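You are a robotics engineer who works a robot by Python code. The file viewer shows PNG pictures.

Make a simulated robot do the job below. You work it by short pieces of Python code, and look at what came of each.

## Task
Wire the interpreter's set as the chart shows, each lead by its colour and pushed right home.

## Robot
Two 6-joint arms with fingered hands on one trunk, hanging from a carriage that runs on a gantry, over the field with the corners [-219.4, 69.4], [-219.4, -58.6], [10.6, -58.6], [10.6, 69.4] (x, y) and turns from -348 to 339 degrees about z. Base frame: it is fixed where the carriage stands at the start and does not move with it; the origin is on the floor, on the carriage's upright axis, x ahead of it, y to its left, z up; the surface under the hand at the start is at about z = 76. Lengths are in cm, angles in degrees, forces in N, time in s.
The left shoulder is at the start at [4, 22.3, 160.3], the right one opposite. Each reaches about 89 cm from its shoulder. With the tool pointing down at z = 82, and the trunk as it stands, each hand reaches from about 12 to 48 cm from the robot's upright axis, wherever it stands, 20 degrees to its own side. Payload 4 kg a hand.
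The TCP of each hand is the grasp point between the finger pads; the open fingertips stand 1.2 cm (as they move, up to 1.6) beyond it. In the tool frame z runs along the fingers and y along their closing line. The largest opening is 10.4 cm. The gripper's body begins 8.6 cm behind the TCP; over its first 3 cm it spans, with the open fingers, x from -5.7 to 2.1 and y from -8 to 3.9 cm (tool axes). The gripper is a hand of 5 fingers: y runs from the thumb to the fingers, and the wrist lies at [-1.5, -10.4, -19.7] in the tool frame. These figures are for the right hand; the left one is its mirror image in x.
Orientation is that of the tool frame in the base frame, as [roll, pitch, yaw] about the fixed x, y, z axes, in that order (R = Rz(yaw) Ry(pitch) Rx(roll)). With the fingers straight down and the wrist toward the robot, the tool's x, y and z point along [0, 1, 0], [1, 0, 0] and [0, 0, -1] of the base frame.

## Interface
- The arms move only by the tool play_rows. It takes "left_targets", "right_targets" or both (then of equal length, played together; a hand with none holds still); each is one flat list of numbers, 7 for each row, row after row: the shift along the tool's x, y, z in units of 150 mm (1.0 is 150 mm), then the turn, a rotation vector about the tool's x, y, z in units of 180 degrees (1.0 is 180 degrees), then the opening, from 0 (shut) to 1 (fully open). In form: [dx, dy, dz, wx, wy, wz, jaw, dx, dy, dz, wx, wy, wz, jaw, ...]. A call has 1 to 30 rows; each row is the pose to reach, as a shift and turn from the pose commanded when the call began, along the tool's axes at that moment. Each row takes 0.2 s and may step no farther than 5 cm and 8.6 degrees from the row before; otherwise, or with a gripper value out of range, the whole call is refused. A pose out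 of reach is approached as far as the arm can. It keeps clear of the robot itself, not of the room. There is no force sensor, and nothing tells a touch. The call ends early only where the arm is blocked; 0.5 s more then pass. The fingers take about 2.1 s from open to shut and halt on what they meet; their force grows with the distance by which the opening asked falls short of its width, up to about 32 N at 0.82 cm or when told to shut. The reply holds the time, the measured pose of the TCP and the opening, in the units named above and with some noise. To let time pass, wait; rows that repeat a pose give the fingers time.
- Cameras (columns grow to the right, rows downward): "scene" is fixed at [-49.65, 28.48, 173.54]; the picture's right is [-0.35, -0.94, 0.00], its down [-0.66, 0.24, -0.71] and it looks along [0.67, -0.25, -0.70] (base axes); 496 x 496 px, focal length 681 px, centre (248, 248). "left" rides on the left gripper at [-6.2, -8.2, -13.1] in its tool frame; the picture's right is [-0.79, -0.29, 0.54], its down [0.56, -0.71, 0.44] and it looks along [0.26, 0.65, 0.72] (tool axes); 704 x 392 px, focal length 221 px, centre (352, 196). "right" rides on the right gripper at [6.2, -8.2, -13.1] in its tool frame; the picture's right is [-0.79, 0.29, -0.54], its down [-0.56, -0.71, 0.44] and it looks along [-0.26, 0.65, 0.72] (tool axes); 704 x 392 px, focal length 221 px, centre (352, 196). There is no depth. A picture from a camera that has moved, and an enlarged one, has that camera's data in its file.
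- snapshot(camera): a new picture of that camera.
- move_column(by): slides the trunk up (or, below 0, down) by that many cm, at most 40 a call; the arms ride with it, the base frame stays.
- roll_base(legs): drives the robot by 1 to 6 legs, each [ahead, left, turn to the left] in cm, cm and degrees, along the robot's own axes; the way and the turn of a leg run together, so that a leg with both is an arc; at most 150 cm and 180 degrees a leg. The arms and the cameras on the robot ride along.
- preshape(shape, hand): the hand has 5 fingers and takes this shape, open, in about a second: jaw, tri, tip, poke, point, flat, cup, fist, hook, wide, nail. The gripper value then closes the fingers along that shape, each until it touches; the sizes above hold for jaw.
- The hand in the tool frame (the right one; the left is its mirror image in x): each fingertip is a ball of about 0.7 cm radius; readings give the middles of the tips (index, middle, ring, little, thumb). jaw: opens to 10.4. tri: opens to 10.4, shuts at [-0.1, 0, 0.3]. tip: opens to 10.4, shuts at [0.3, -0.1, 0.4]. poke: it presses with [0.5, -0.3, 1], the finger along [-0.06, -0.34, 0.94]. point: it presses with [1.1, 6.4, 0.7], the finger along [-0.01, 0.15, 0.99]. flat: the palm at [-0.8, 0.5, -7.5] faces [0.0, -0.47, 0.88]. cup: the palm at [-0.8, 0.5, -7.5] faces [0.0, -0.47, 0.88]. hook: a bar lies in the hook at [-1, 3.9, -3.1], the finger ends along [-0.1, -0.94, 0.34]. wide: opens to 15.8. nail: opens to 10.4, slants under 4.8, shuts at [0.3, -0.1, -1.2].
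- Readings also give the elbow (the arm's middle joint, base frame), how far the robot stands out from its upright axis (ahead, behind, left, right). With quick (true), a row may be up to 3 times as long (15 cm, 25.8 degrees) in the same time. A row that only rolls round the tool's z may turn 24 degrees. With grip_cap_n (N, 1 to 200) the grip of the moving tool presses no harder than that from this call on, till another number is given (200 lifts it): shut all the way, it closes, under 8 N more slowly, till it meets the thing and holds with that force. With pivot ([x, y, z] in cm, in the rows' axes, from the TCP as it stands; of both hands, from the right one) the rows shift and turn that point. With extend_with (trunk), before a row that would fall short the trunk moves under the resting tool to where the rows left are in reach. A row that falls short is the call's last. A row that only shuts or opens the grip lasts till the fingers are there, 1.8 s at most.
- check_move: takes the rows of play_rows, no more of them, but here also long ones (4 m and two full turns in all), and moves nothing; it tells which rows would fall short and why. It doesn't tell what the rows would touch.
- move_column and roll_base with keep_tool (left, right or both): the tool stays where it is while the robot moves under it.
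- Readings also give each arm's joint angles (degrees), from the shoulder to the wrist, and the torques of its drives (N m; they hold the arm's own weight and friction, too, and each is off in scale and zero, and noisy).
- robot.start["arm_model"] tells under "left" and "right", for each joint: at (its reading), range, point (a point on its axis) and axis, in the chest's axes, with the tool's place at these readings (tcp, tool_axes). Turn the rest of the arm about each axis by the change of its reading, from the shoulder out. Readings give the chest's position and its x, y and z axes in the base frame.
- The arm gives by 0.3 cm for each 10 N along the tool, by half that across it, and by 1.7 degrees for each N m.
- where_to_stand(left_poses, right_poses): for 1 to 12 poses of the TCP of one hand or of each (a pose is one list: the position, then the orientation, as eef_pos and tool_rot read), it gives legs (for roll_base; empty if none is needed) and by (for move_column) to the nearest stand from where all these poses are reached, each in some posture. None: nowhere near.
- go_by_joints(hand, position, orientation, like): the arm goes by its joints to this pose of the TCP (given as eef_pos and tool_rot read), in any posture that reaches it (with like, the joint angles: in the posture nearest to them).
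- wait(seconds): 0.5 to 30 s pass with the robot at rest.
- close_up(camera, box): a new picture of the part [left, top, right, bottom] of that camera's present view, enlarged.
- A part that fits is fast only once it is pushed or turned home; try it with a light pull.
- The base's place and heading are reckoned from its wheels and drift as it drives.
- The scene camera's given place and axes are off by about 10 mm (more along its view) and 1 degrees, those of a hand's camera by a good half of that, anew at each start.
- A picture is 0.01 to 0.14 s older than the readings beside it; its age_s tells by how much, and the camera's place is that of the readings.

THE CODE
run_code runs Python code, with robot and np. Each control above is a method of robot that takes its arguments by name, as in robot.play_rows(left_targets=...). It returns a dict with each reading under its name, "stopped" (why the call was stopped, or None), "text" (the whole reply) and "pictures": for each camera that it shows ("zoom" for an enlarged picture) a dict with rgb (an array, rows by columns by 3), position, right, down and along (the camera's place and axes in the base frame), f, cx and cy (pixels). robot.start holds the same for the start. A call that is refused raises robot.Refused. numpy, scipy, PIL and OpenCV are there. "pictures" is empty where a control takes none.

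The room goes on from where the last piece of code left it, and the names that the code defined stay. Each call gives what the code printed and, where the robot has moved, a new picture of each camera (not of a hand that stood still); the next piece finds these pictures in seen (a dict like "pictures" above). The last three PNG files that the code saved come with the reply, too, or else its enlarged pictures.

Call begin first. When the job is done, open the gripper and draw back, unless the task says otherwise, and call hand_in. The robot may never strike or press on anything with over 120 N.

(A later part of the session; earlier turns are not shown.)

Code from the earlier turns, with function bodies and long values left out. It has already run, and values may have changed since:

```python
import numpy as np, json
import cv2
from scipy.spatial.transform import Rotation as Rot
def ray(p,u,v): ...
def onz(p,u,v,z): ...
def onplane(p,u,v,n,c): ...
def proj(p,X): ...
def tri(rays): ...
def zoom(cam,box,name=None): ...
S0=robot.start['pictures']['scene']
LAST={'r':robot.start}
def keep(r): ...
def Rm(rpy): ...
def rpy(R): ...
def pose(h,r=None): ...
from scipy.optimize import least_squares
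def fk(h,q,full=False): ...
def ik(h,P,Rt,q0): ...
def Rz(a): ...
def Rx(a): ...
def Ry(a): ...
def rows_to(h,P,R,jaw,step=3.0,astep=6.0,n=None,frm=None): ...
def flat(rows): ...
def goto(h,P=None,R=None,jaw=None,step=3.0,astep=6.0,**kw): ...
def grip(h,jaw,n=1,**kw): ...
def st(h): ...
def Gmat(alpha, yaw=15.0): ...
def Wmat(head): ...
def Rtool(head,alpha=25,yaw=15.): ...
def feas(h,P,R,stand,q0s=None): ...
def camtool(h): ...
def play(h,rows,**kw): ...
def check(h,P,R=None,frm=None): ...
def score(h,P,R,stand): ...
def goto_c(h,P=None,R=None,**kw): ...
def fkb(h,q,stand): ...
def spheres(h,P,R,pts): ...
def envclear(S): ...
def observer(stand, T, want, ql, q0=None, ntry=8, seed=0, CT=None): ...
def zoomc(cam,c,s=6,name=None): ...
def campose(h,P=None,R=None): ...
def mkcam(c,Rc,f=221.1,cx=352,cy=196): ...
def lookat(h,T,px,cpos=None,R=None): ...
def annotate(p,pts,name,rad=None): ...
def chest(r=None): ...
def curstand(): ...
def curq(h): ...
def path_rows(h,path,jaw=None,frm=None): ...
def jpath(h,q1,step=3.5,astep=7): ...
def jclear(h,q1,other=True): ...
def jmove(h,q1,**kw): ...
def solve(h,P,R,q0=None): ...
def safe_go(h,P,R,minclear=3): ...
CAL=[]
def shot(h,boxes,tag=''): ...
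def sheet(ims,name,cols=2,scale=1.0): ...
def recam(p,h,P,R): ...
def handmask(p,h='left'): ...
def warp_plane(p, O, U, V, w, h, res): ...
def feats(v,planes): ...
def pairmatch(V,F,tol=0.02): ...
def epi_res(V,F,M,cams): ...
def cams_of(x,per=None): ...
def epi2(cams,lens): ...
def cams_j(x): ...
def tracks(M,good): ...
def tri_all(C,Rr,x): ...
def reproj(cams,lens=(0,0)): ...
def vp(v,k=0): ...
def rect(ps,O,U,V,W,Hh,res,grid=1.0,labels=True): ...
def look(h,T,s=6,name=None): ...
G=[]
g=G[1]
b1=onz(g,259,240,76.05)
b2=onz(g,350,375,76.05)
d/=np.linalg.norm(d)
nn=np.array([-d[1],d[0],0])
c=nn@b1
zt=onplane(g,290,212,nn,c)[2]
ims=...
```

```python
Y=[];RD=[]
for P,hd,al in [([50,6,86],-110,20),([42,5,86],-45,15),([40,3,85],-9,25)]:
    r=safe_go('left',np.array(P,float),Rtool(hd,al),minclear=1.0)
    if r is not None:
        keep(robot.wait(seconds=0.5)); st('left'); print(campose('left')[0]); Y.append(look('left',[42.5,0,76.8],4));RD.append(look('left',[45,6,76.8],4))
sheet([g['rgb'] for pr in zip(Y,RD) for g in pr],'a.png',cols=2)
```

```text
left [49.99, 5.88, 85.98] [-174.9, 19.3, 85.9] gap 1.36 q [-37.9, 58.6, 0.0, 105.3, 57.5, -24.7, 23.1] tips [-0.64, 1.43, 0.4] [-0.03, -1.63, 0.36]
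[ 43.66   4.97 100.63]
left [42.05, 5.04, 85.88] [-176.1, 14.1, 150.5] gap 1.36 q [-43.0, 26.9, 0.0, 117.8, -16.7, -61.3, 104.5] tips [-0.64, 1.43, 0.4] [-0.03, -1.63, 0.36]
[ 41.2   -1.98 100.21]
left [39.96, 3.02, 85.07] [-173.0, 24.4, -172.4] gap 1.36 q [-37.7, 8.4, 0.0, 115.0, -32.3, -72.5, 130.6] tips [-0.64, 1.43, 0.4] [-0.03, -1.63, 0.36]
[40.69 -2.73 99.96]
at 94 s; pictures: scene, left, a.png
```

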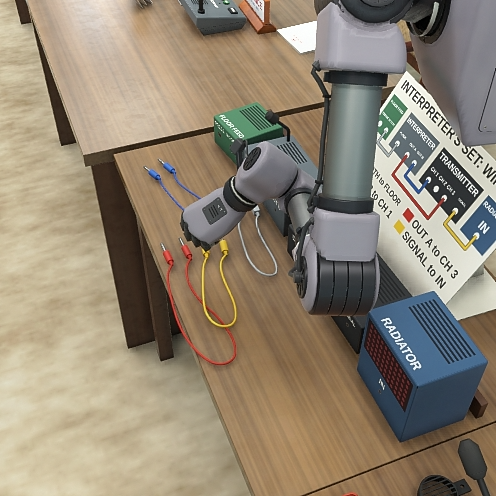

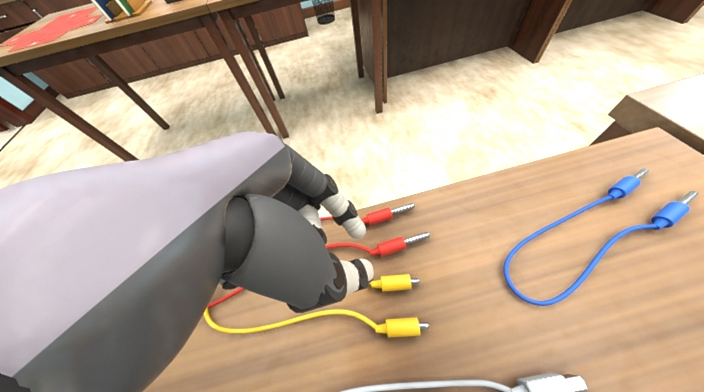

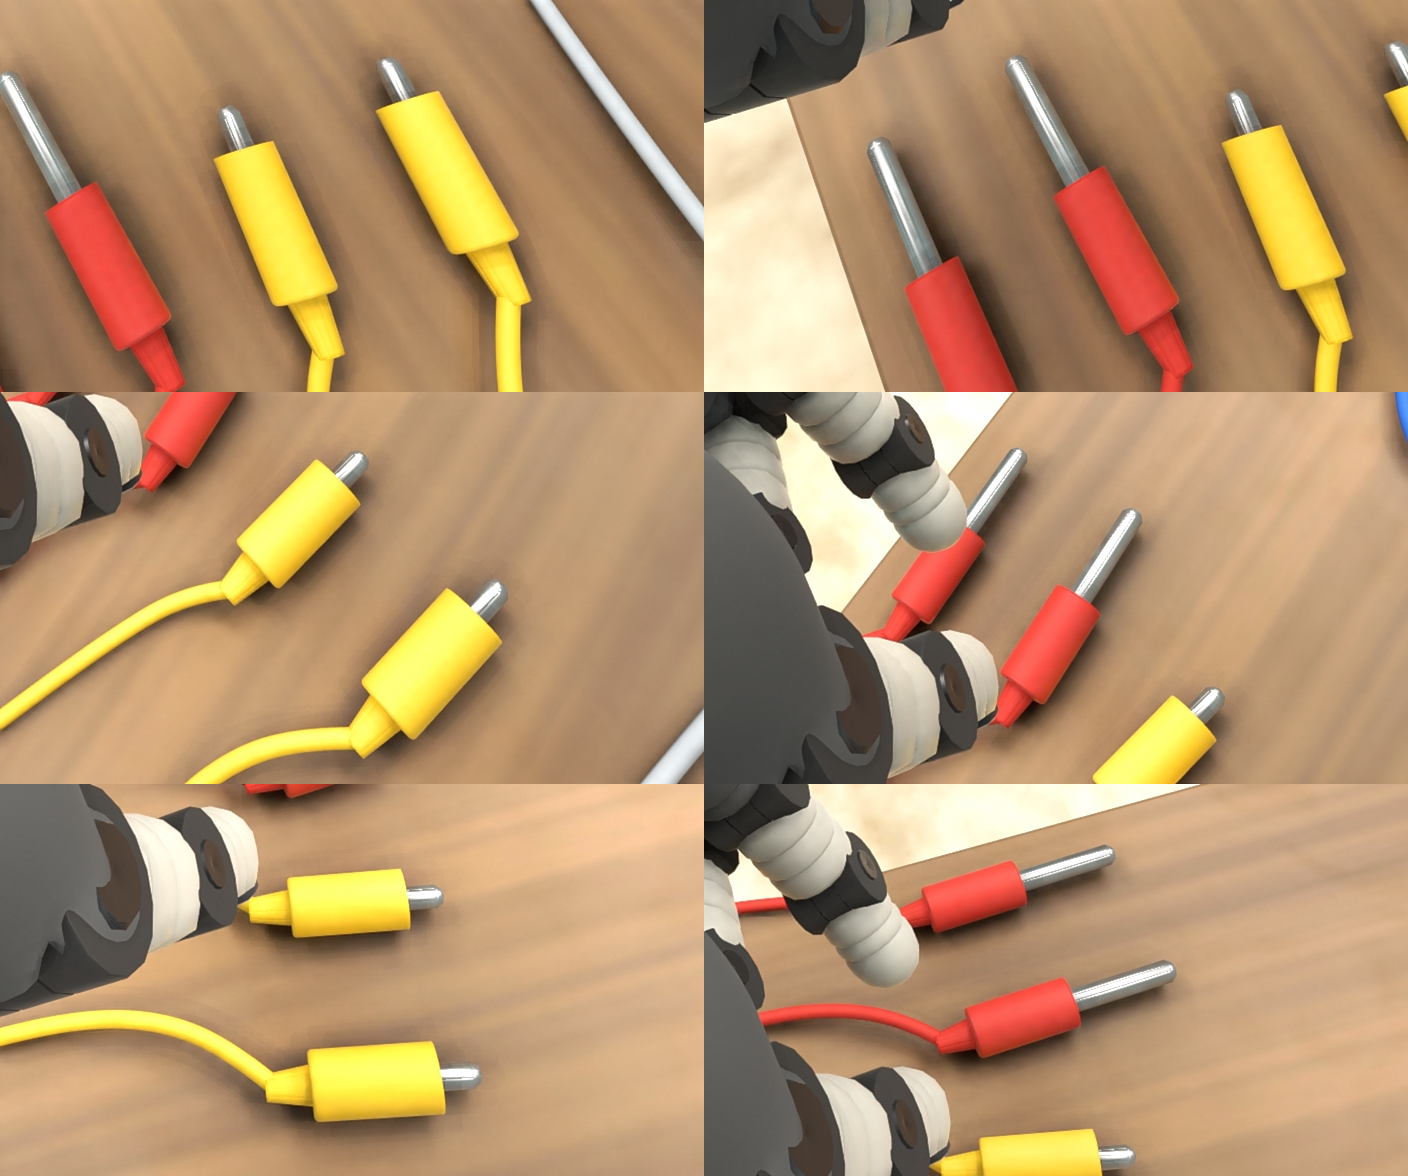

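```python
from scipy.ndimage import map_coordinates, gaussian_filter
def projN(p,X):
    X=np.atleast_2d(X)-p['position']; z=X@p['along']; return np.c_[p['cx']+p['f']*(X@p['right'])/z,p['cy']+p['f']*(X@p['down'])/z]
def dirv(head,pitch): 
    h,t=np.radians(head),np.radians(pitch); return np.array([np.cos(h)*np.cos(t),np.sin(h)*np.cos(t),np.sin(t)])
def angs(d): return np.degrees(np.arctan2(d[1],d[0])),np.degrees(np.arcsin(d[2]/np.linalg.norm(d)))
DIM={'yellow':dict(L=2.8,r=.75,Lp=.9,rp=.25),'red':dict(L=2.8,r=.75,Lp=3.0,rp=.3),'blue':dict(L=2.8,r=.75,Lp=3.0,rp=.3)}
def outline(p,O,d,D,pin=True):
    # points, points slightly outside, kind (0 body side,1 front rim,2 rear rim,3 pin side,4 tip)
    c=p['position'];w=c-O;sa=w@d;w=w-sa*d;Dd=np.linalg.norm(w);e1=w/Dd;e2=np.cross(d,e1);X=[];N=[];K=[]
    def gen(r,sg): return e1*(r/Dd)+sg*e2*np.sqrt(1-(r/Dd)**2)
    for sg in (1,-1):
        g=gen(D['r'],sg)
        for s in np.linspace(-D['L']+.2,-.1,16): X.append(O+s*d+D['r']*g);N.append(g);K.append(0)
        g=gen(D['rp'],sg)
        for s in np.linspace(.12,.85,10)*(D['Lp']-D['rp']*.5): X.append(O+s*d+D['rp']*g);N.append(g);K.append(3)
    for s,sgn,k,rr in ((0,1,1,D['r']),(-D['L'],-1,2,D['r']-.04)):
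        far=(sa-s)*sgn>0
        for a in np.radians([-68,-60,-52,-44,44,52,60,68] if (far or k==2) else [-68,-56,-44,-30,-15,0,15,30,44,56,68]):
            if k==2 and abs(a)<0.8: continue
            g=np.cos(a)*e1*(-1 if far else 1)+np.sin(a)*e2; Xp=O+s*d+rr*g
            t=np.cross(d,g); nn=np.cross(t,Xp-c); nn/=np.linalg.norm(nn); nn*=np.sign(nn@(sgn*d+.01*g))
            X.append(Xp);N.append(nn);K.append(k)
    Ct=O+(D['Lp']-D['rp'])*d;v=(c-Ct)/np.linalg.norm(c-Ct);a1=d-(d@v)*v;a1/=np.linalg.norm(a1);a2=np.cross(v,a1)
    for a in np.radians([-50,-25,0,25,50]): g=np.cos(a)*a1+np.sin(a)*a2;X.append(Ct+D['rp']*g);N.append(g);K.append(4)
    X=np.array(X);N=np.array(N);K=np.array(K)
    u=projN(p,X);return u,projN(p,X+.02*N)-u,K,X
def colourness(rgb,col):
    f=rgb.astype(np.float32);R_,G_,B_=f[...,0],f[...,1],f[...,2];s=f.max(-1)+25
    if col=='yellow': return (np.minimum(R_,G_*1.1)-B_)/s
    if col=='red': return (R_-np.maximum(G_,B_))/s
    if col=='blue': return (B_-R_)/s
def edges(p,u,nv,K,col,rng):
    key='c'+col
    if key not in p: p[key]=gaussian_filter(colourness(p['rgb'],col),.7); p['lab']=gaussian_filter(cv2.cvtColor(p['rgb'],cv2.COLOR_RGB2LAB).astype(np.float32),(.7,.7,0))
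    nv=nv/np.linalg.norm(nv,axis=1)[:,None];ts=np.arange(-rng-2,rng+2.01,.5)
    xy=u[:,None,:]+ts[None,:,None]*nv[:,None,:]-.5;H,W=p['rgb'].shape[:2]
    ins=((xy[...,0]>0)&(xy[...,0]<W-1)&(xy[...,1]>0)&(xy[...,1]<H-1)).all(1)
    cv=map_coordinates(p[key],[xy[...,1],xy[...,0]],order=1)
    lab=np.stack([map_coordinates(p['lab'][...,k],[xy[...,1],xy[...,0]],order=1) for k in range(3)],-1)*[.35,1,1.5]
    off=np.zeros(len(u));wt=np.zeros(len(u));thr={'yellow':.42,'red':.42,'blue':.35}[col]
    for i in range(len(u)):
        if not ins[i]: continue
        if K[i]<3: g=cv[i,:-4]-cv[i,4:];g=g*(cv[i,:-4]>thr*.8);mn=.1
        else: g=np.linalg.norm(lab[i,:-4]-lab[i,4:],axis=1)*np.exp(-.5*(ts[2:-2]/(rng*.8))**2)*(np.maximum(cv[i,:-4],cv[i,4:])<thr);mn=5
        j=np.argmax(g)
        if g[j]<mn or j==0 or j==len(g)-1: continue
        den=g[j-1]-2*g[j]+g[j+1];off[i]=ts[j+2]+(.25*(g[j-1]-g[j+1])/den if den<0 else 0);wt[i]=1 if K[i]<3 else .6
    return u+off[:,None]*nv,nv,wt
def occluded(p,X,occ):
    m=np.zeros(len(X),bool);c=p['position'];dv=X-c;Ld=np.linalg.norm(dv,axis=1);dv=dv/Ld[:,None]
    for s in occ:
        t=dv@(s[:3]-c);m|=(np.linalg.norm(c+dv*t[:,None]-s[:3],axis=1)<s[3])&(t<Ld+.3)
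    return m
def fitplug(ps,col,O,d,z=None,pitch=None,dims=False,rngs=(.35,.2,.1,.05,.04),occ=(),name=None,prior=None,kinds=(0,1,2,3,4),quiet=False):
    D=dict(DIM[col]);x=np.r_[O,angs(d),[D[k] for k in ('L','r','Lp','rp')]];x0=x.copy()
    free=[0,1,3]+([2] if z is None else [])+([4] if pitch is None else [])+([5,6,7,8] if dims else [])
    if z is not None: x[2]=z
    if pitch is not None: x[4]=pitch
    def un(x): return x[:3],dirv(x[3],x[4]),dict(zip(('L','r','Lp','rp'),x[5:]))
    for it,rg in enumerate(rngs):
        ms=[]
        for p in ps:
            u,nv,K,X=outline(p,*un(x));sc=np.median(np.linalg.norm(nv,axis=1))/.02
            e,nn,wt=edges(p,u,nv,K,col,max(2.5,rg*sc));wt=wt*np.isin(K,kinds)*~occluded(p,X,occ)
            if it==0: wt=wt*np.where(K>=3,.3,1)
            ms.append((e,nn,wt,sc))
        def f(y):
            xx=x.copy();xx[free]=y;out=[]
            for p,(e,nn,wt,sc) in zip(ps,ms):
                u=outline(p,*un(xx))[0]
                out.append(((u-e)*nn).sum(1)*wt if len(u)==len(e) else np.zeros(len(e)))
            out.append(((xx-x0)/np.array(prior or [2,2,2,30,30,1,1,1,1]))[free])
            return np.concatenate(out)
        s=least_squares(f,x[free],loss='cauchy',f_scale=max(.6,rg*ms[0][3]*.25),x_scale=np.array([.1,.1,.1,2,2,.1,.1,.1,.1])[free],diff_step=None);x[free]=s.x
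    info=[];ims=[]
    for p,(e,nn,wt,sc) in zip(ps,ms):
        u=outline(p,*un(x))[0]
        if len(u)==len(e): rr=np.abs(((u-e)*nn).sum(1))[wt>0];info.append((int((wt>0).sum()),round(float(np.median(rr)),2) if len(rr) else None))
        c=projN(p,x[:3]+un(x)[1]*(x[7]-x[5])/2)[0];k=min(4.,480/(sc*(x[5]+x[7]+2)))
        A=np.array([[k,0,240-k*(c[0]-.5)],[0,k,240-k*(c[1]-.5)]]);im=cv2.warpAffine(p['rgb'],A,(480,480),flags=cv2.INTER_CUBIC)
        for i,a in enumerate(u): cv2.circle(im,tuple(np.int32(np.round(((a-c)*k+240)*8))),10,(0,255,0) if (i<len(wt) and wt[i]>0) else (255,0,255),-1,cv2.LINE_AA,3)
        ims.append(im)
    if name: sheet(ims,name,cols=min(3,len(ims)))
    if not quiet: print(col,'O',x[:3].round(3),'head/pitch',x[3:5].round(1),('dims',x[5:].round(3)) if dims else '',info)
    return x[:3].copy(),dirv(x[3],x[4]),x[5:].copy(),ims
allims=[]
for p in Y:
    o=fitplug([p],'yellow',[43.7,-2.25,76.75],dirv(-9,0),z=76.75,pitch=0,dims=True); allims+=o[3]
for p in RD:
    o=fitplug([p],'red',[45.15,5.4,76.75],dirv(3,0),z=76.75,pitch=0,dims=True); allims+=o[3]
sheet(allims,'a.png',cols=3)
o=fitplug(Y,'yellow',[43.7,-2.25,76.75],dirv(-9,0),dims=True)
o=fitplug(RD,'red',[45.15,5.4,76.75],dirv(3,0),dims=True)
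```

```text
code30:12: RuntimeWarning: invalid value encountered in sqrt
  def gen(r,sg): return e1*(r/Dd)+sg*e2*np.sqrt(1-(r/Dd)**2)
yellow O [43.63 -2.15 76.75] head/pitch [-13.4   0. ] ('dims', array([2.82, 0.93, 0.79, 0.25])) [(8, 0.26)]
yellow O [43.6  -2.27 76.75] head/pitch [-10.2   0. ] ('dims', array([2.81, 0.7 , 0.86, 0.11])) [(74, 0.28)]
yellow O [43.67 -2.32 76.75] head/pitch [-10.1   0. ] ('dims', array([2.83, 0.71, 0.85, 0.12])) [(74, 0.37)]
red O [43.64  5.4  76.75] head/pitch [3. 0.] ('dims', array([2.8 , 0.75, 3.  , 0.3 ])) []
red O [45.09  5.37 76.75] head/pitch [3.1 0. ] ('dims', array([2.76, 0.71, 2.93, 0.13])) [(74, 0.37)]
red O [45.17  5.34 76.75] head/pitch [3.1 0. ] ('dims', array([2.76, 0.71, 2.94, 0.13])) [(74, 0.44)]
yellow O [43.7  -2.25 76.75] head/pitch [-9.   2.8] ('dims', array([2.8 , 0.75, 0.9 , 0.25])) [(0, None), (0, None)]
red O [45.66  5.48 76.16] head/pitch [0.6 4.7] ('dims', array([2.77, 0.71, 2.64, 0.27])) [(17, 0.17)]
at 94 s; pictures: a.png
```

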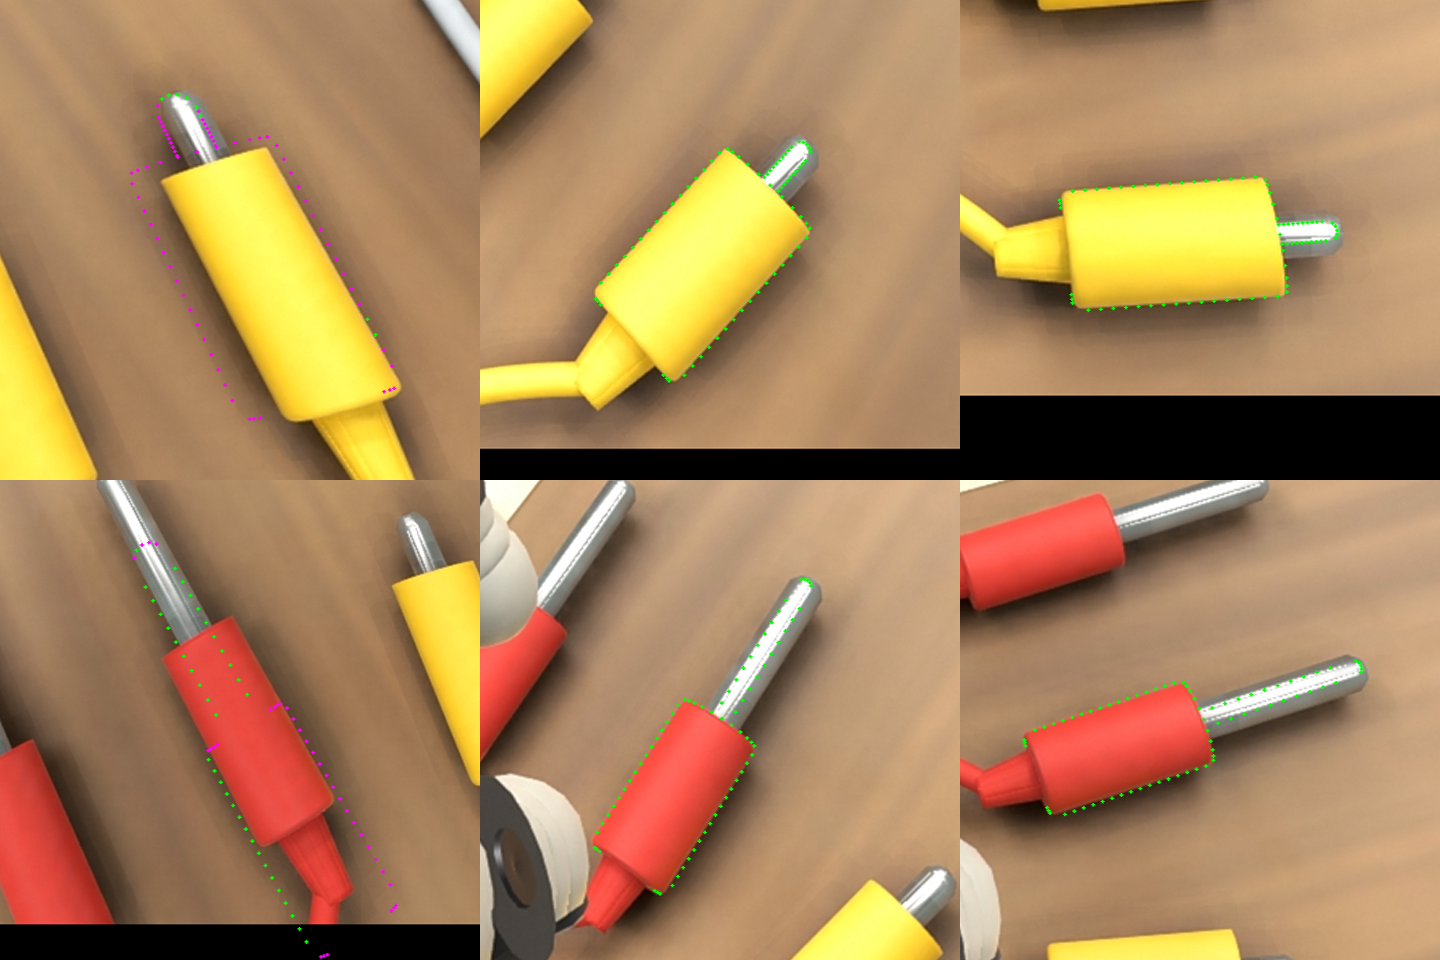

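```python
DIM={'yellow':dict(L=2.8,r=.705,Lp=.95,rp=.275),'red':dict(L=2.78,r=.705,Lp=3.0,rp=.315),'blue':dict(L=2.78,r=.705,Lp=3.0,rp=.315)}
def outline(p,O,d,D,pin=True):
    c=p['position'];w=c-O;sa=w@d;w=w-sa*d;Dd=np.linalg.norm(w);e1=w/Dd;e2=np.cross(d,e1);X=[];N=[];K=[]
    def gen(r,sg): return e1*(r/Dd)+sg*e2*np.sqrt(max(0,1-(r/Dd)**2))
    for sg in (1,-1):
        g=gen(D['r'],sg)
        for s in np.linspace(-D['L']+.2,-.1,20): X.append(O+s*d+D['r']*g);N.append(g);K.append(0)
        g=gen(D['rp'],sg)
        for s in np.linspace(.2,.85,10)*(D['Lp']-D['rp']*.5): X.append(O+s*d+D['rp']*g);N.append(g);K.append(3)
    for s,sgn,k,rr,al in ((0,1,1,D['r'],[-68,-58,-48,-38,38,48,58,68]),(-D['L'],-1,2,D['r']-.06,[-62,-54,54,62])):
        far=(sa-s)*sgn>0
        for a in np.radians(al):
            g=np.cos(a)*e1*(-1 if far else 1)+np.sin(a)*e2; Xp=O+s*d+rr*g
            t=np.cross(d,g); nn=np.cross(t,Xp-c); nn/=np.linalg.norm(nn); nn*=np.sign(nn@(sgn*d+.01*g))
            X.append(Xp);N.append(nn);K.append(k)
    Ct=O+(D['Lp']-D['rp'])*d;v=(c-Ct)/np.linalg.norm(c-Ct);a1=d-(d@v)*v;a1/=np.linalg.norm(a1);a2=np.cross(v,a1)
    for a in np.radians([-50,-25,0,25,50]): g=np.cos(a)*a1+np.sin(a)*a2;X.append(Ct+D['rp']*g);N.append(g);K.append(4)
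    X=np.array(X);N=np.array(N);K=np.array(K)
    u=projN(p,X);return u,projN(p,X+.02*N)-u,K,X
_fit=fitplug
def fitplug(*a,**k):
    k.setdefault('kinds',(0,1,2)); return _fit(*a,**k)
allims=[]
for p in Y:
    o=fitplug([p],'yellow',[43.65,-2.25,76.7],dirv(-10,0),z=76.7,pitch=0); allims+=o[3]
for p in RD:
    o=fitplug([p],'red',[45.15,5.4,76.7],dirv(3,0),z=76.7,pitch=0); allims+=o[3]
sheet(allims,'a.png',cols=3)
o=fitplug(Y,'yellow',[43.65,-2.25,76.7],dirv(-10,0),dims=True)
o=fitplug(RD,'red',[45.15,5.4,76.7],dirv(3,0),dims=True)
```

```text
yellow O [43.5  -2.24 76.7 ] head/pitch [-10.8   0. ]  [(52, 0.43)]
yellow O [43.59 -2.28 76.7 ] head/pitch [-10.5   0. ]  [(52, 0.18)]
yellow O [43.66 -2.33 76.7 ] head/pitch [-10.5   0. ]  [(52, 0.33)]
red O [45.03  5.42 76.7 ] head/pitch [1.8 0. ]  [(52, 0.2)]
red O [45.1   5.36 76.7 ] head/pitch [2.2 0. ]  [(52, 0.26)]
red O [45.18  5.33 76.7 ] head/pitch [2.2 0. ]  [(52, 0.35)]
yellow O [43.68 -2.32 76.59] head/pitch [-10.5   1.3] ('dims', array([2.85, 0.71, 0.95, 0.28])) [(38, 0.21), (50, 1.36), (52, 0.52)]
red O [45.17  5.43 76.42] head/pitch [1.9 1. ] ('dims', array([2.81, 0.71, 3.  , 0.32])) [(38, 0.11), (52, 0.52), (50, 0.64)]
at 94 s; pictures: a.png
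```

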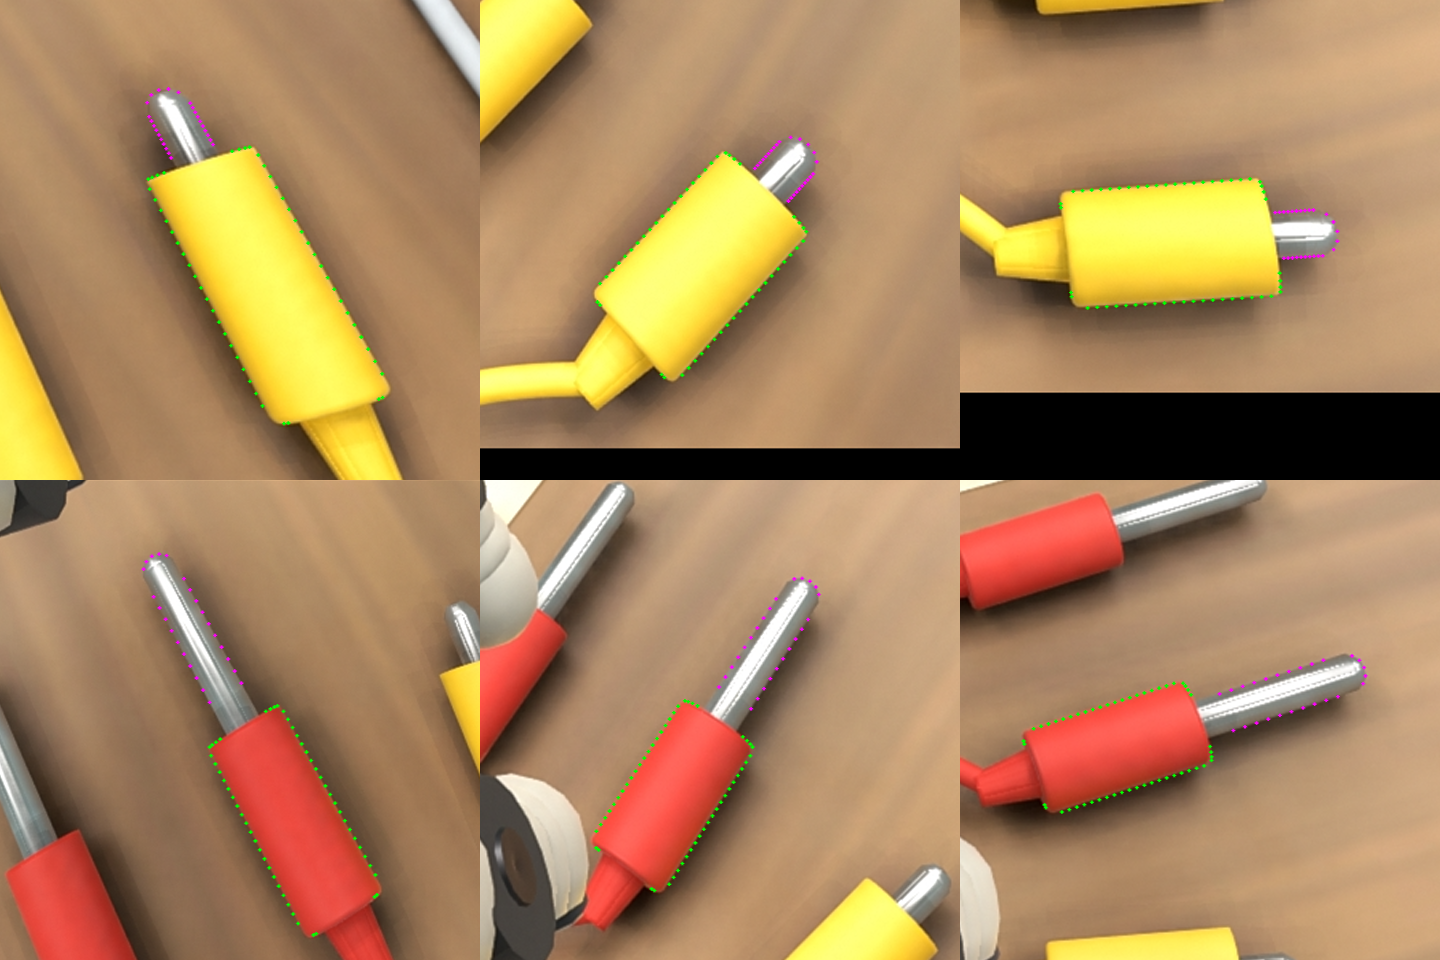

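```python
MID=np.array([-0.34,-0.08,0.36]);YAW=12.5
def grasp_pose(O,d,back=1.75,alpha=25,z=76.85,yaw=None):
    R=Rtool(angs(d)[0],alpha,YAW if yaw is None else yaw); G=np.array(O)-back*np.array(d); G[2]=z
    return G-R@MID,R
def settle(h,P,R,n=2,tol=0.03,**kw):
    for i in range(n):
        p,Rr=pose(h)
        if np.linalg.norm(p-P)<tol and Rot.from_matrix(Rr.T@R).magnitude()<0.003: break
        goto(h,P,R,**kw)
def tips(h='left'):
    P,R=pose(h);t=LAST['r'][h+'_fingertips'];return P+R@np.array(t[0]),P+R@np.array(t[4])
grip('left',0.26,2); st('left')
O,d=np.array([43.66,-2.32,76.7]),dirv(-10.5,0)
P,R=grasp_pose(O,d)
r=safe_go('left',P+[0,0,3],R,minclear=-3); keep(robot.wait(seconds=.5))
p=look('left',O-d,5); O,d,_,_=fitplug([p],'yellow',O,d,z=76.7,pitch=0,name='a.png')
P,R=grasp_pose(O,d)
r=goto_c('left',P+[0,0,.6],R,step=.8); settle('left',P+[0,0,.6],R); st('left'); print(tips())
p=look('left',O-1.5*d,4,'b.png'); O,d,_,_=fitplug([p],'yellow',O,d,z=76.7,pitch=0,name='a.png')
z=zoomc('scene',proj(S0,O),6,'c.png')
```

```text
left [39.96, 3.02, 85.07] [-173.0, 24.4, -172.4] gap 2.69 q [-37.7, 8.4, 0.0, 115.0, -32.3, -72.5, 130.6] tips [-0.72, 2.01, 0.38] [-0.06, -2.12, 0.39]
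yellow O [43.7  -2.23 76.7 ] head/pitch [-10.6   0. ]  [(37, 0.2)]
left [41.41, -1.76, 77.71] [-174.4, 24.2, -176.8] gap 2.69 q [-30.3, -0.9, 0.0, 96.9, -44.0, -60.5, 132.3] tips [-0.72, 2.01, 0.38] [-0.06, -2.12, 0.39]
(array([42.19,  0.25, 77.48]), array([41.66, -3.9 , 77.57]))
yellow O [43.67 -2.29 76.7 ] head/pitch [-10.9   0. ]  [(39, 0.3)]
at 99 s; pictures: scene, left, b.png, a.png, c.png
```

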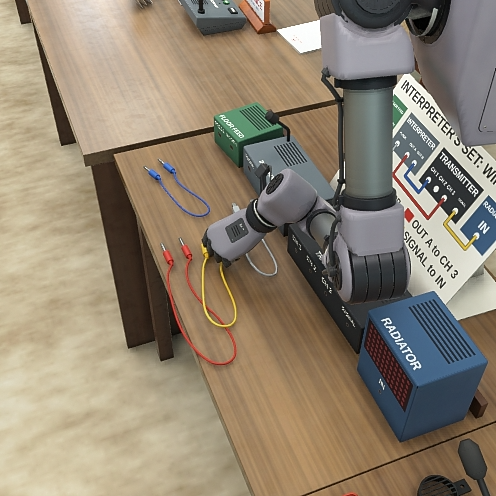

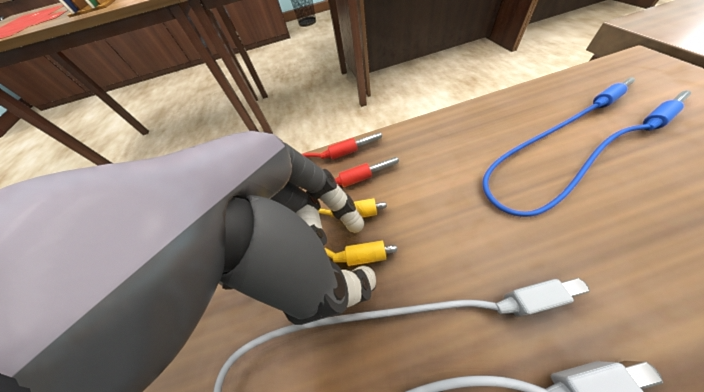

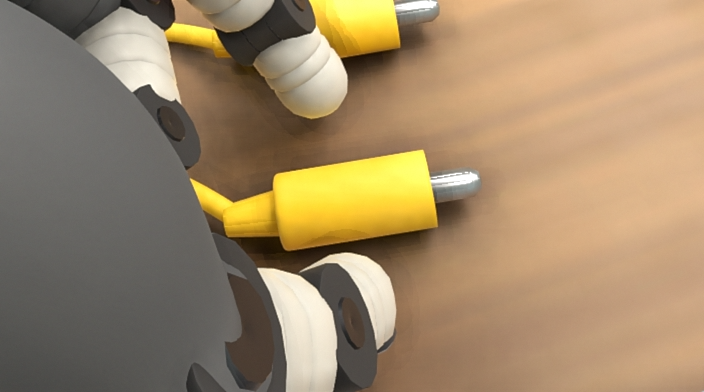

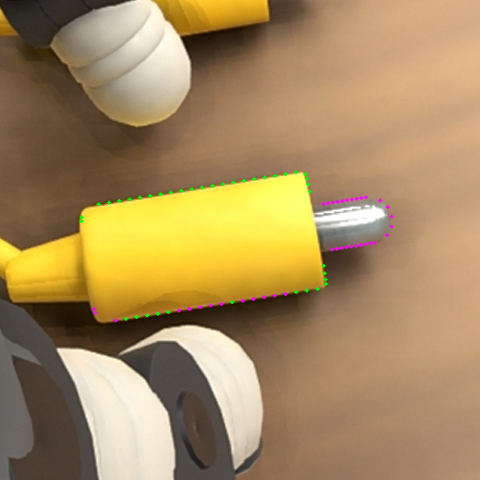

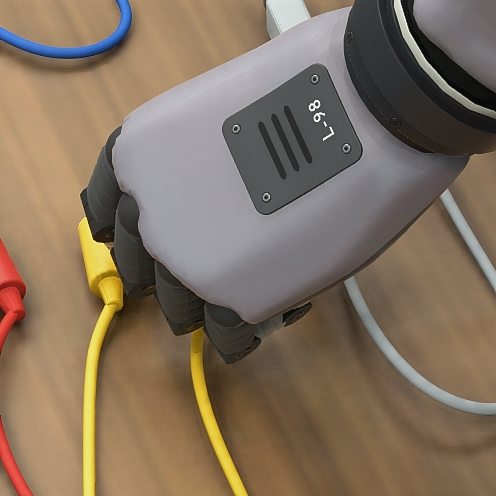

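```python
grip('left',0.21,1)
P,R=grasp_pose(O,d,z=76.8)
r=goto_c('left',P,R,step=.4); settle('left',P,R); st('left'); print(tips())
p1=look('left',O-1.5*d,4); o1=fitplug([p1],'yellow',O,d,z=76.7,pitch=0)
r=grip('left',0.0,2,grip_cap_n=12); st('left'); print(tips())
p2=look('left',O-1.5*d,4); o2=fitplug([p2],'yellow',O,d,z=76.7,pitch=0)
sheet([p1['rgb'],p2['rgb']],'a.png')
```

```text
left [41.58, -1.84, 77.11] [-174.4, 24.5, -177.0] gap 2.19 q [-30.1, -0.9, 0.0, 95.4, -44.7, -59.1, 133.3] tips [-0.61, 1.69, 0.37] [0.06, -1.78, 0.27]
(array([42.27, -0.16, 76.88]), array([41.66, -3.64, 77.  ]))
yellow O [43.73 -2.21 76.7 ] head/pitch [-10.5   0. ]  [(35, 0.25)]
left [41.47, -1.6, 77.19] [-174.7, 24.5, -177.2] gap 0.01 q [-30.2, -1.0, 0.0, 95.7, -45.0, -59.3, 133.1] tips [-0.74, 1.34, 0.56] [0.04, -1.24, 0.35]
(array([42.36, -0.27, 76.88]), array([41.59, -2.86, 76.96]))
yellow O [43.7  -1.96 76.7 ] head/pitch [-11.3   0. ]  [(30, 0.35)]
at 103 s; pictures: scene, left, a.png
```

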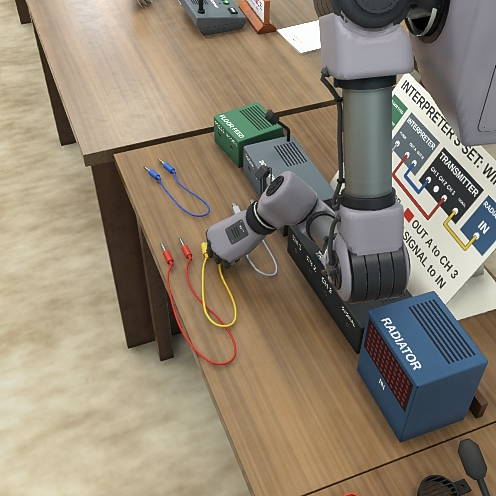

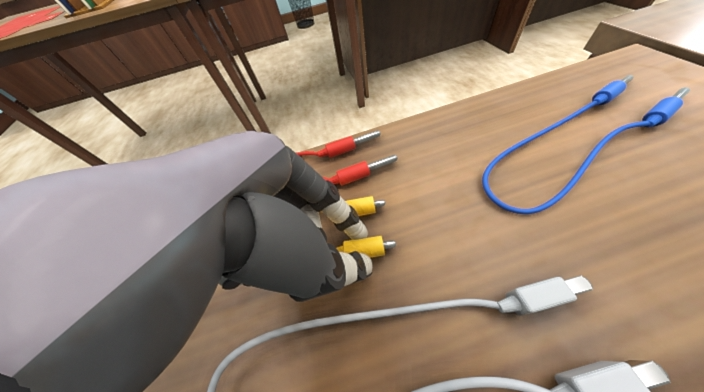

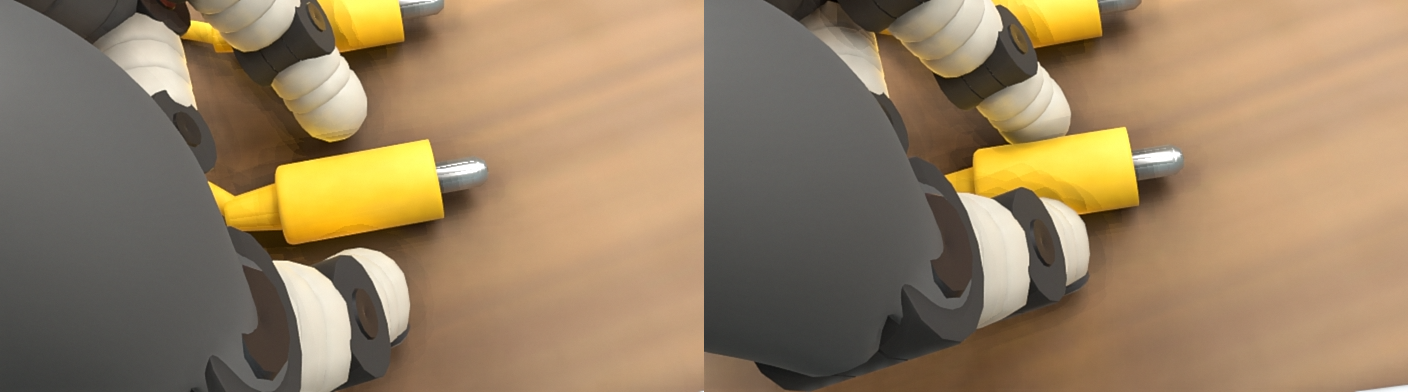

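```python
def intool(O,d,h='left'):
    P,R=pose(h); return R.T@(O-P),R.T@d
def fromtool(Ot,dt,h='left',PR=None):
    P,R=PR or pose(h); return P+R@Ot,R@dt
Ot,dt=intool(o2[0],o2[1]); print(Ot,dt)
P,R=pose('left')
r=goto_c('left',P+[0,0,3],R,step=.6); st('left')
O,d=fromtool(Ot,dt)
p3=look('left',O-1.5*d,4); o3=fitplug([p3],'yellow',O,d,prior=[.3,.3,.3,10,10,1,1,1,1]); print(intool(o3[0],o3[1]))
sheet([p2['rgb'],p3['rgb']],'a.png')
z=zoomc('scene',proj(S0,O-[8,0,0]),3,'c.png')
```

```text
[-1.81 -0.34  1.4 ] [-0.88 -0.21  0.42]
left [41.33, -1.99, 79.56] [-174.1, 24.0, -176.9] gap 0.62 q [-31.6, -1.4, 0.0, 101.9, -42.7, -62.9, 128.8] tips [-0.63, 1.25, 0.48] [0.0, -1.23, 0.3]
yellow O [43.47 -2.39 78.91] head/pitch [-12.9  -0.8]  [(38, 0.34)]
(array([-1.67, -0.36,  1.49]), array([-0.87, -0.23,  0.43]))
at 105 s; pictures: scene, left, a.png, c.png
```

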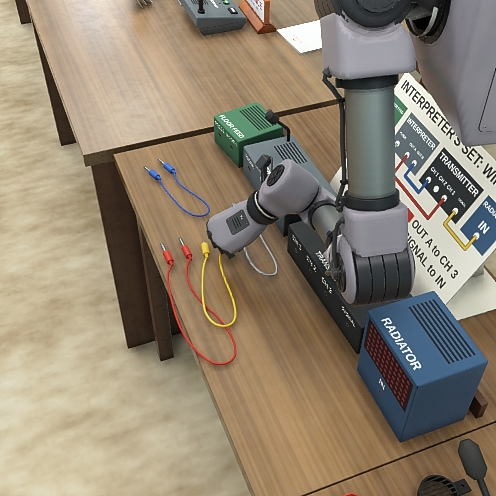

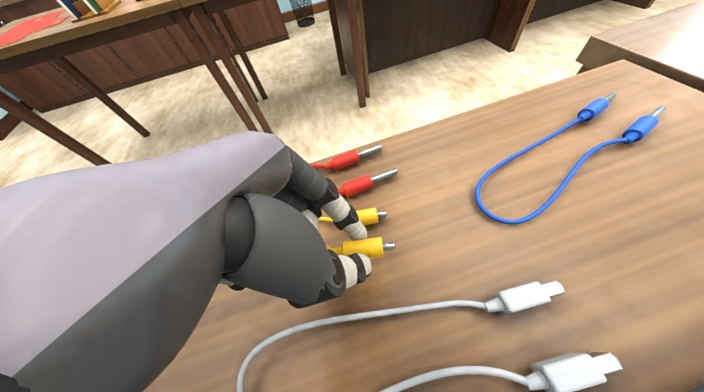

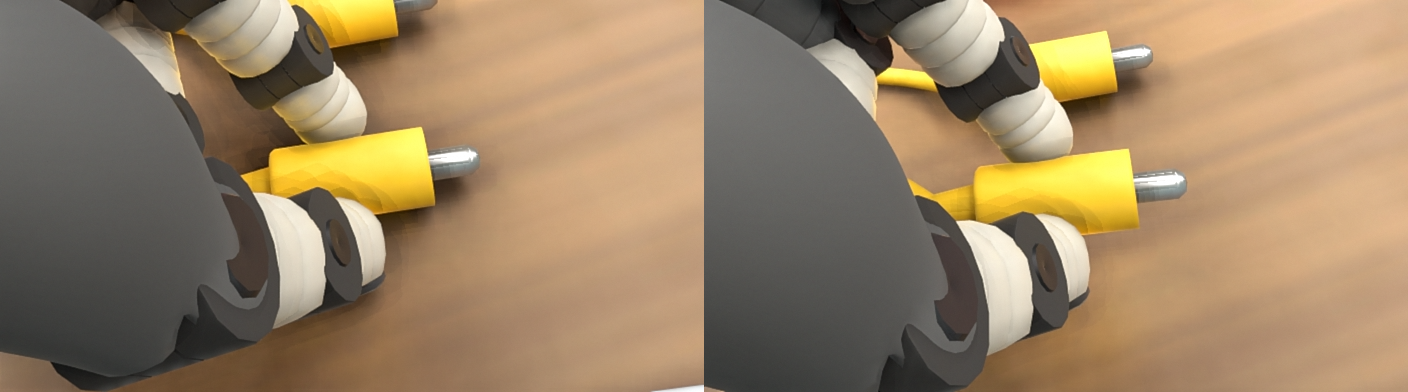

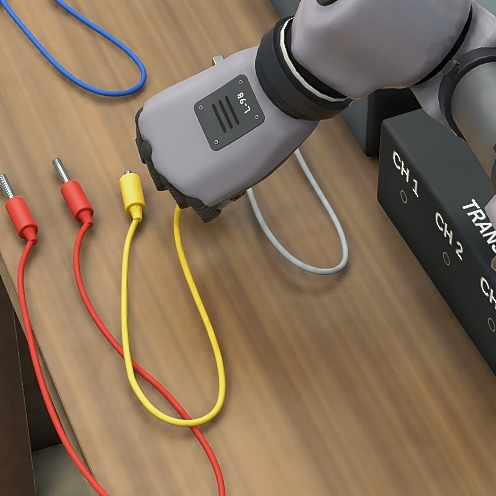

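```python
Ot,dt=intool(o3[0],o3[1])
r=keep(robot.move_column(by=6)); st('left')
QP2=[52,25,0,80,15,-100,0]; print(fkb('right',QP2,curstand())[0],jclear('right',QP2))
r=jmove('right',QP2); st('right')
def leg_to(x,y,th):
    # constant-twist leg from the present stand
    x0,y0,t0,_=curstand(); d=(Rz(t0).T@[x-x0,y-y0,0])[:2]; a=np.radians((th-t0+180)%360-180)
    V=np.eye(2) if abs(a)<1e-6 else np.array([[np.sin(a),-(1-np.cos(a))],[1-np.cos(a),np.sin(a)]])/a
    v=np.linalg.solve(V,d); return [float(v[0]),float(v[1]),float(np.degrees(a))]
def stand_for(Pw,th,h='left'):
    S=curstand(); rel=Rz(S[2]).T@(pose(h)[0]-[S[0],S[1],0]); b=np.array([Pw[0],Pw[1],0])-Rz(th)@rel; return b[0],b[1],th
tg=stand_for([32,-1],-40); print(tg,leg_to(*tg))
r=keep(robot.roll_base(legs=[leg_to(*tg)])); print(r['stopped'],curstand()); st('left')
```

```text
left [41.19, -1.99, 85.54] [-174.2, 24.0, -177.0] gap 0.62 q [-31.6, -1.4, 0.0, 101.7, -42.7, -62.8, 128.9] tips [-0.63, 1.25, 0.48] [0.0, -1.23, 0.3]
[ 60.07 -92.77 126.2 ] (np.float64(24.7), np.float64(35.2))
right [60.05, -92.68, 126.21] [-176.1, 4.2, 67.9] gap 0.04 q [51.8, 24.8, 0.0, 80.3, 14.7, -99.9, 0.3] tips [0.65, -0.5, -5.74] [2.03, 1.78, -1.94]
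(np.float64(-10.843866233573074), np.float64(-13.02219722678421), -40) [-26.649822080792433, 9.006848147350158, -27.859621768970527]
None (np.float64(-10.93), np.float64(-13.3), np.float64(-40.04693088686027), np.float64(144.22))
left [32.14, -1.17, 85.67] [-174.1, 24.2, 154.7] gap 0.62 q [-31.9, -1.3, 0.0, 101.8, -43.0, -62.2, 129.0] tips [-0.63, 1.25, 0.48] [0.0, -1.23, 0.3]
at 111 s; pictures: scene, right, left
```

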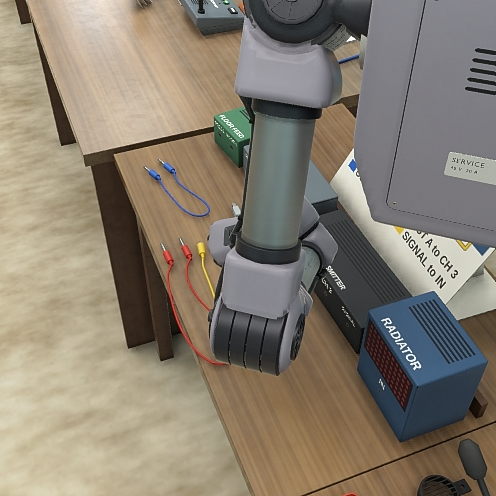

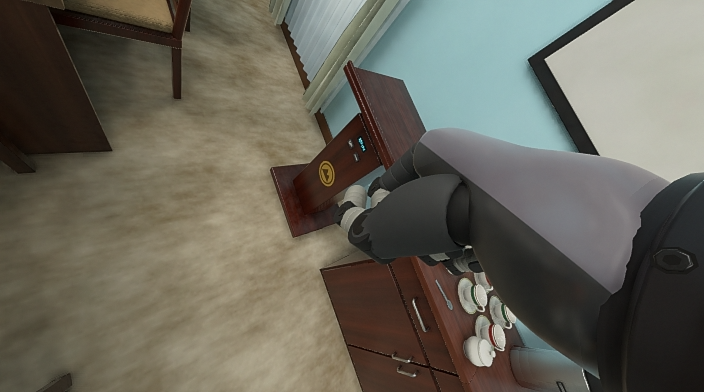

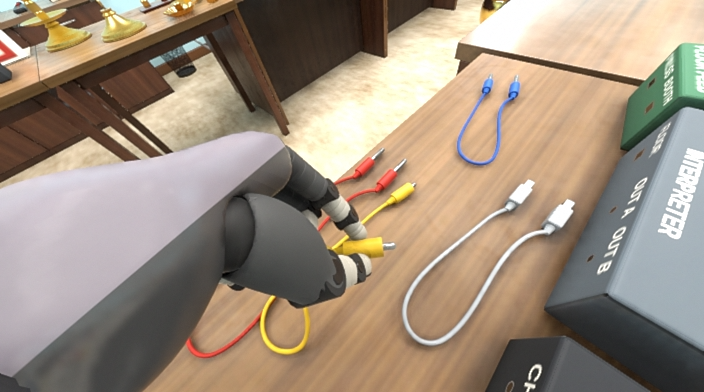

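```python
QP3=[58,12,0,95,5,-108,0]; print(fkb('right',QP3,curstand())[0],jclear('right',QP3))
r=jmove('right',QP3); st('right')
tg=stand_for([16,0],-88); print(tg,leg_to(*tg))
r=keep(robot.roll_base(legs=[leg_to(*tg)])); print(r['stopped'],curstand()); st('left'); st('right')
```

```text
[ 13.86 -82.24 137.43] (np.float64(8.9), np.float64(33.9))
right [13.82, -82.07, 137.61] [171.6, 4.0, 44.0] gap 0.04 q [58.1, 12.0, 0.0, 95.1, 4.9, -108.0, 0.2] tips [0.65, -0.5, -5.74] [2.03, 1.78, -1.94]
(np.float64(-21.86118184048437), np.float64(23.860253763147117), -88) [-39.290804607793625, 6.648646197622344, -47.93253818861663]
None (np.float64(-21.53), np.float64(23.59), np.float64(-88.34967778380918), np.float64(144.14))
left [16.08, -0.47, 85.67] [-174.2, 24.3, 106.4] gap 0.67 q [-31.9, -1.3, 0.0, 101.8, -43.0, -62.2, 129.0] tips [-0.61, 1.08, 0.35] [0.0, -1.23, 0.3]
right [-56.51, -40.8, 137.53] [171.7, 3.9, -4.3] gap 0.04 q [58.1, 12.1, 0.0, 95.1, 5.0, -108.0, 0.2] tips [0.65, -0.5, -5.74] [2.03, 1.78, -1.94]
at 115 s; pictures: scene, right, left
```

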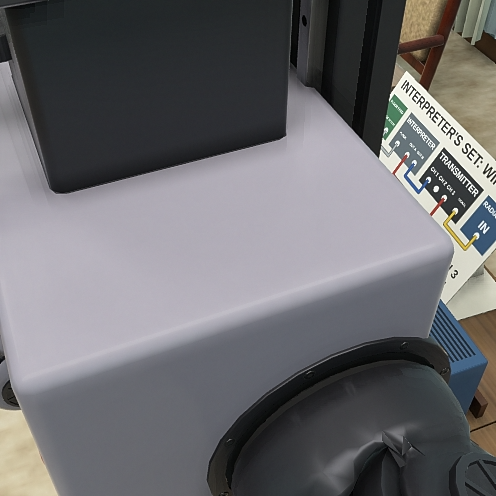

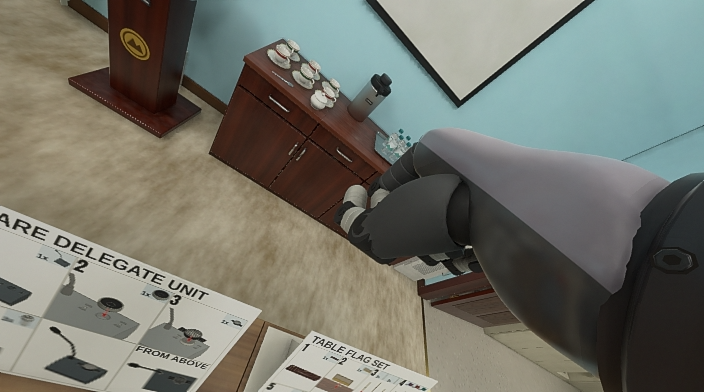

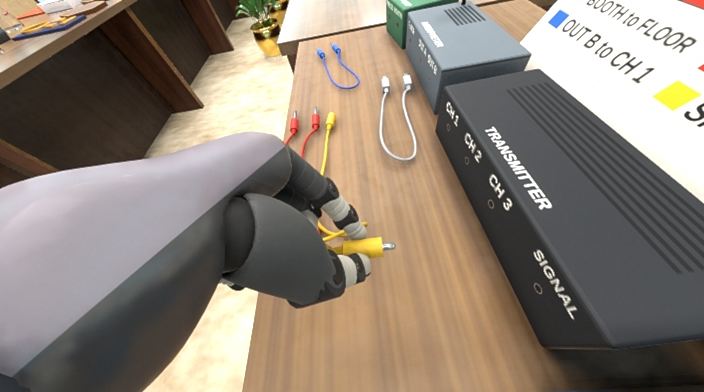

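```python
r=keep(robot.roll_base(legs=[[-12,0,0]],keep_tool='left')); print(r['stopped'],curstand()); st('left')
o=observer(curstand(),[-5,0,78],np.array([-38,0,132]),curq('left'),q0=curq('right'),ntry=3); print(o['q'].round(0),o['P'],o['cam'].round(0),np.round(o['px']),round(o['env'],1),round(o['dl'],1),jclear('right',o['q']))
```

```text
None (np.float64(-21.79), np.float64(35.56), np.float64(-88.36685928153035), np.float64(144.17))
left [16.07, -0.56, 85.55] [-174.2, 24.3, 106.4] gap 0.67 q [-12.5, -1.3, 0.0, 89.3, -41.0, -67.6, 124.3] tips [-0.61, 1.08, 0.35] [0.0, -1.23, 0.3]
[  23.   18.    0.  114. -119.  100.  142.] [-33.3   -9.41 120.43] [-40.   1. 131.] [197. 198.] 9.2 33.8 (np.float64(6.0), np.float64(33.6))
at 118 s; pictures: scene, right
```

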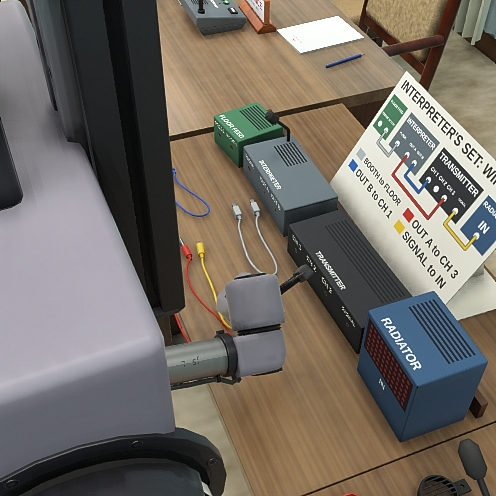

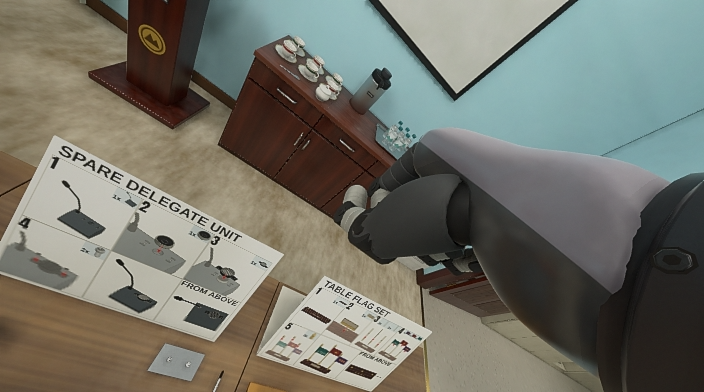

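```python
best=None
for yaw in (50,60,70,80):
  for P in ([-38,-5,118],[-40,0,116],[-35,-8,120]):
    R=Rz(yaw)@Rm([180,0,0]); q,e,mg=solve('right',np.array(P,float),R); print(yaw,P,q.round(0),round(e,2),round(mg))
```

```text
50 [-38, -5, 118] [  11.    8.    0.  143.   44. -115.  -15.] 2.07 0
50 [-40, 0, 116] [   6.   13.    0.  144.   48. -115.  -13.] 2.72 0
50 [-35, -8, 120] [  17.    2.    0.  138.   41. -115.  -18.] 3.65 0
60 [-38, -5, 118] [  13.   12.    0.  141.   53. -115.  -18.] 1.73 0
60 [-40, 0, 116] [   7.   16.    0.  144.   56. -115.  -17.] 1.78 0
60 [-35, -8, 120] [  18.    7.    0.  136.   51. -115.  -20.] 3.39 0
70 [-38, -5, 118] [  15.   15.    0.  138.   62. -115.  -23.] 1.63 0
70 [-40, 0, 116] [   8.   19.    0.  144.   63. -115.  -21.] 0.77 0
70 [-35, -8, 120] [  20.   10.    0.  133.   60. -115.  -24.] 3.32 0
80 [-38, -5, 118] [  17.   18.    0.  135.   70. -115.  -28.] 1.82 0
80 [-40, 0, 116] [   9.   22.    0.  143.   70. -115.  -27.] 0.12 0
80 [-35, -8, 120] [  21.   13.    0.  131.   68. -115.  -29.] 3.53 0
at 118 s; pictures: none, as the robot has not moved
```

```python
q=[15,20,0,130,70,-105,-25]; P,R,pts=fkb('right',q,curstand()); print(P,rpy(R),pts[3],jclear('right',q))
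r=jmove('right',q); st('right')
pr=recam(robot.snapshot(camera='right')['pictures']['right'],'right',*pose('right'))
zz=look('right',[20,2,78],4,'a.png')
```

```text
[-38.24  -7.14 116.48] [169.78  -4.75  71.82] [-55.41  19.3  113.72] (np.float64(5.0), np.float64(33.6))
right [-38.32, -7.23, 116.23] [169.6, -4.3, 72.1] gap 0.04 q [14.7, 19.9, 0.0, 130.1, 69.7, -104.7, -25.6] tips [0.65, -0.5, -5.74] [2.03, 1.78, -1.94]
at 121 s; pictures: scene, right, a.png
```

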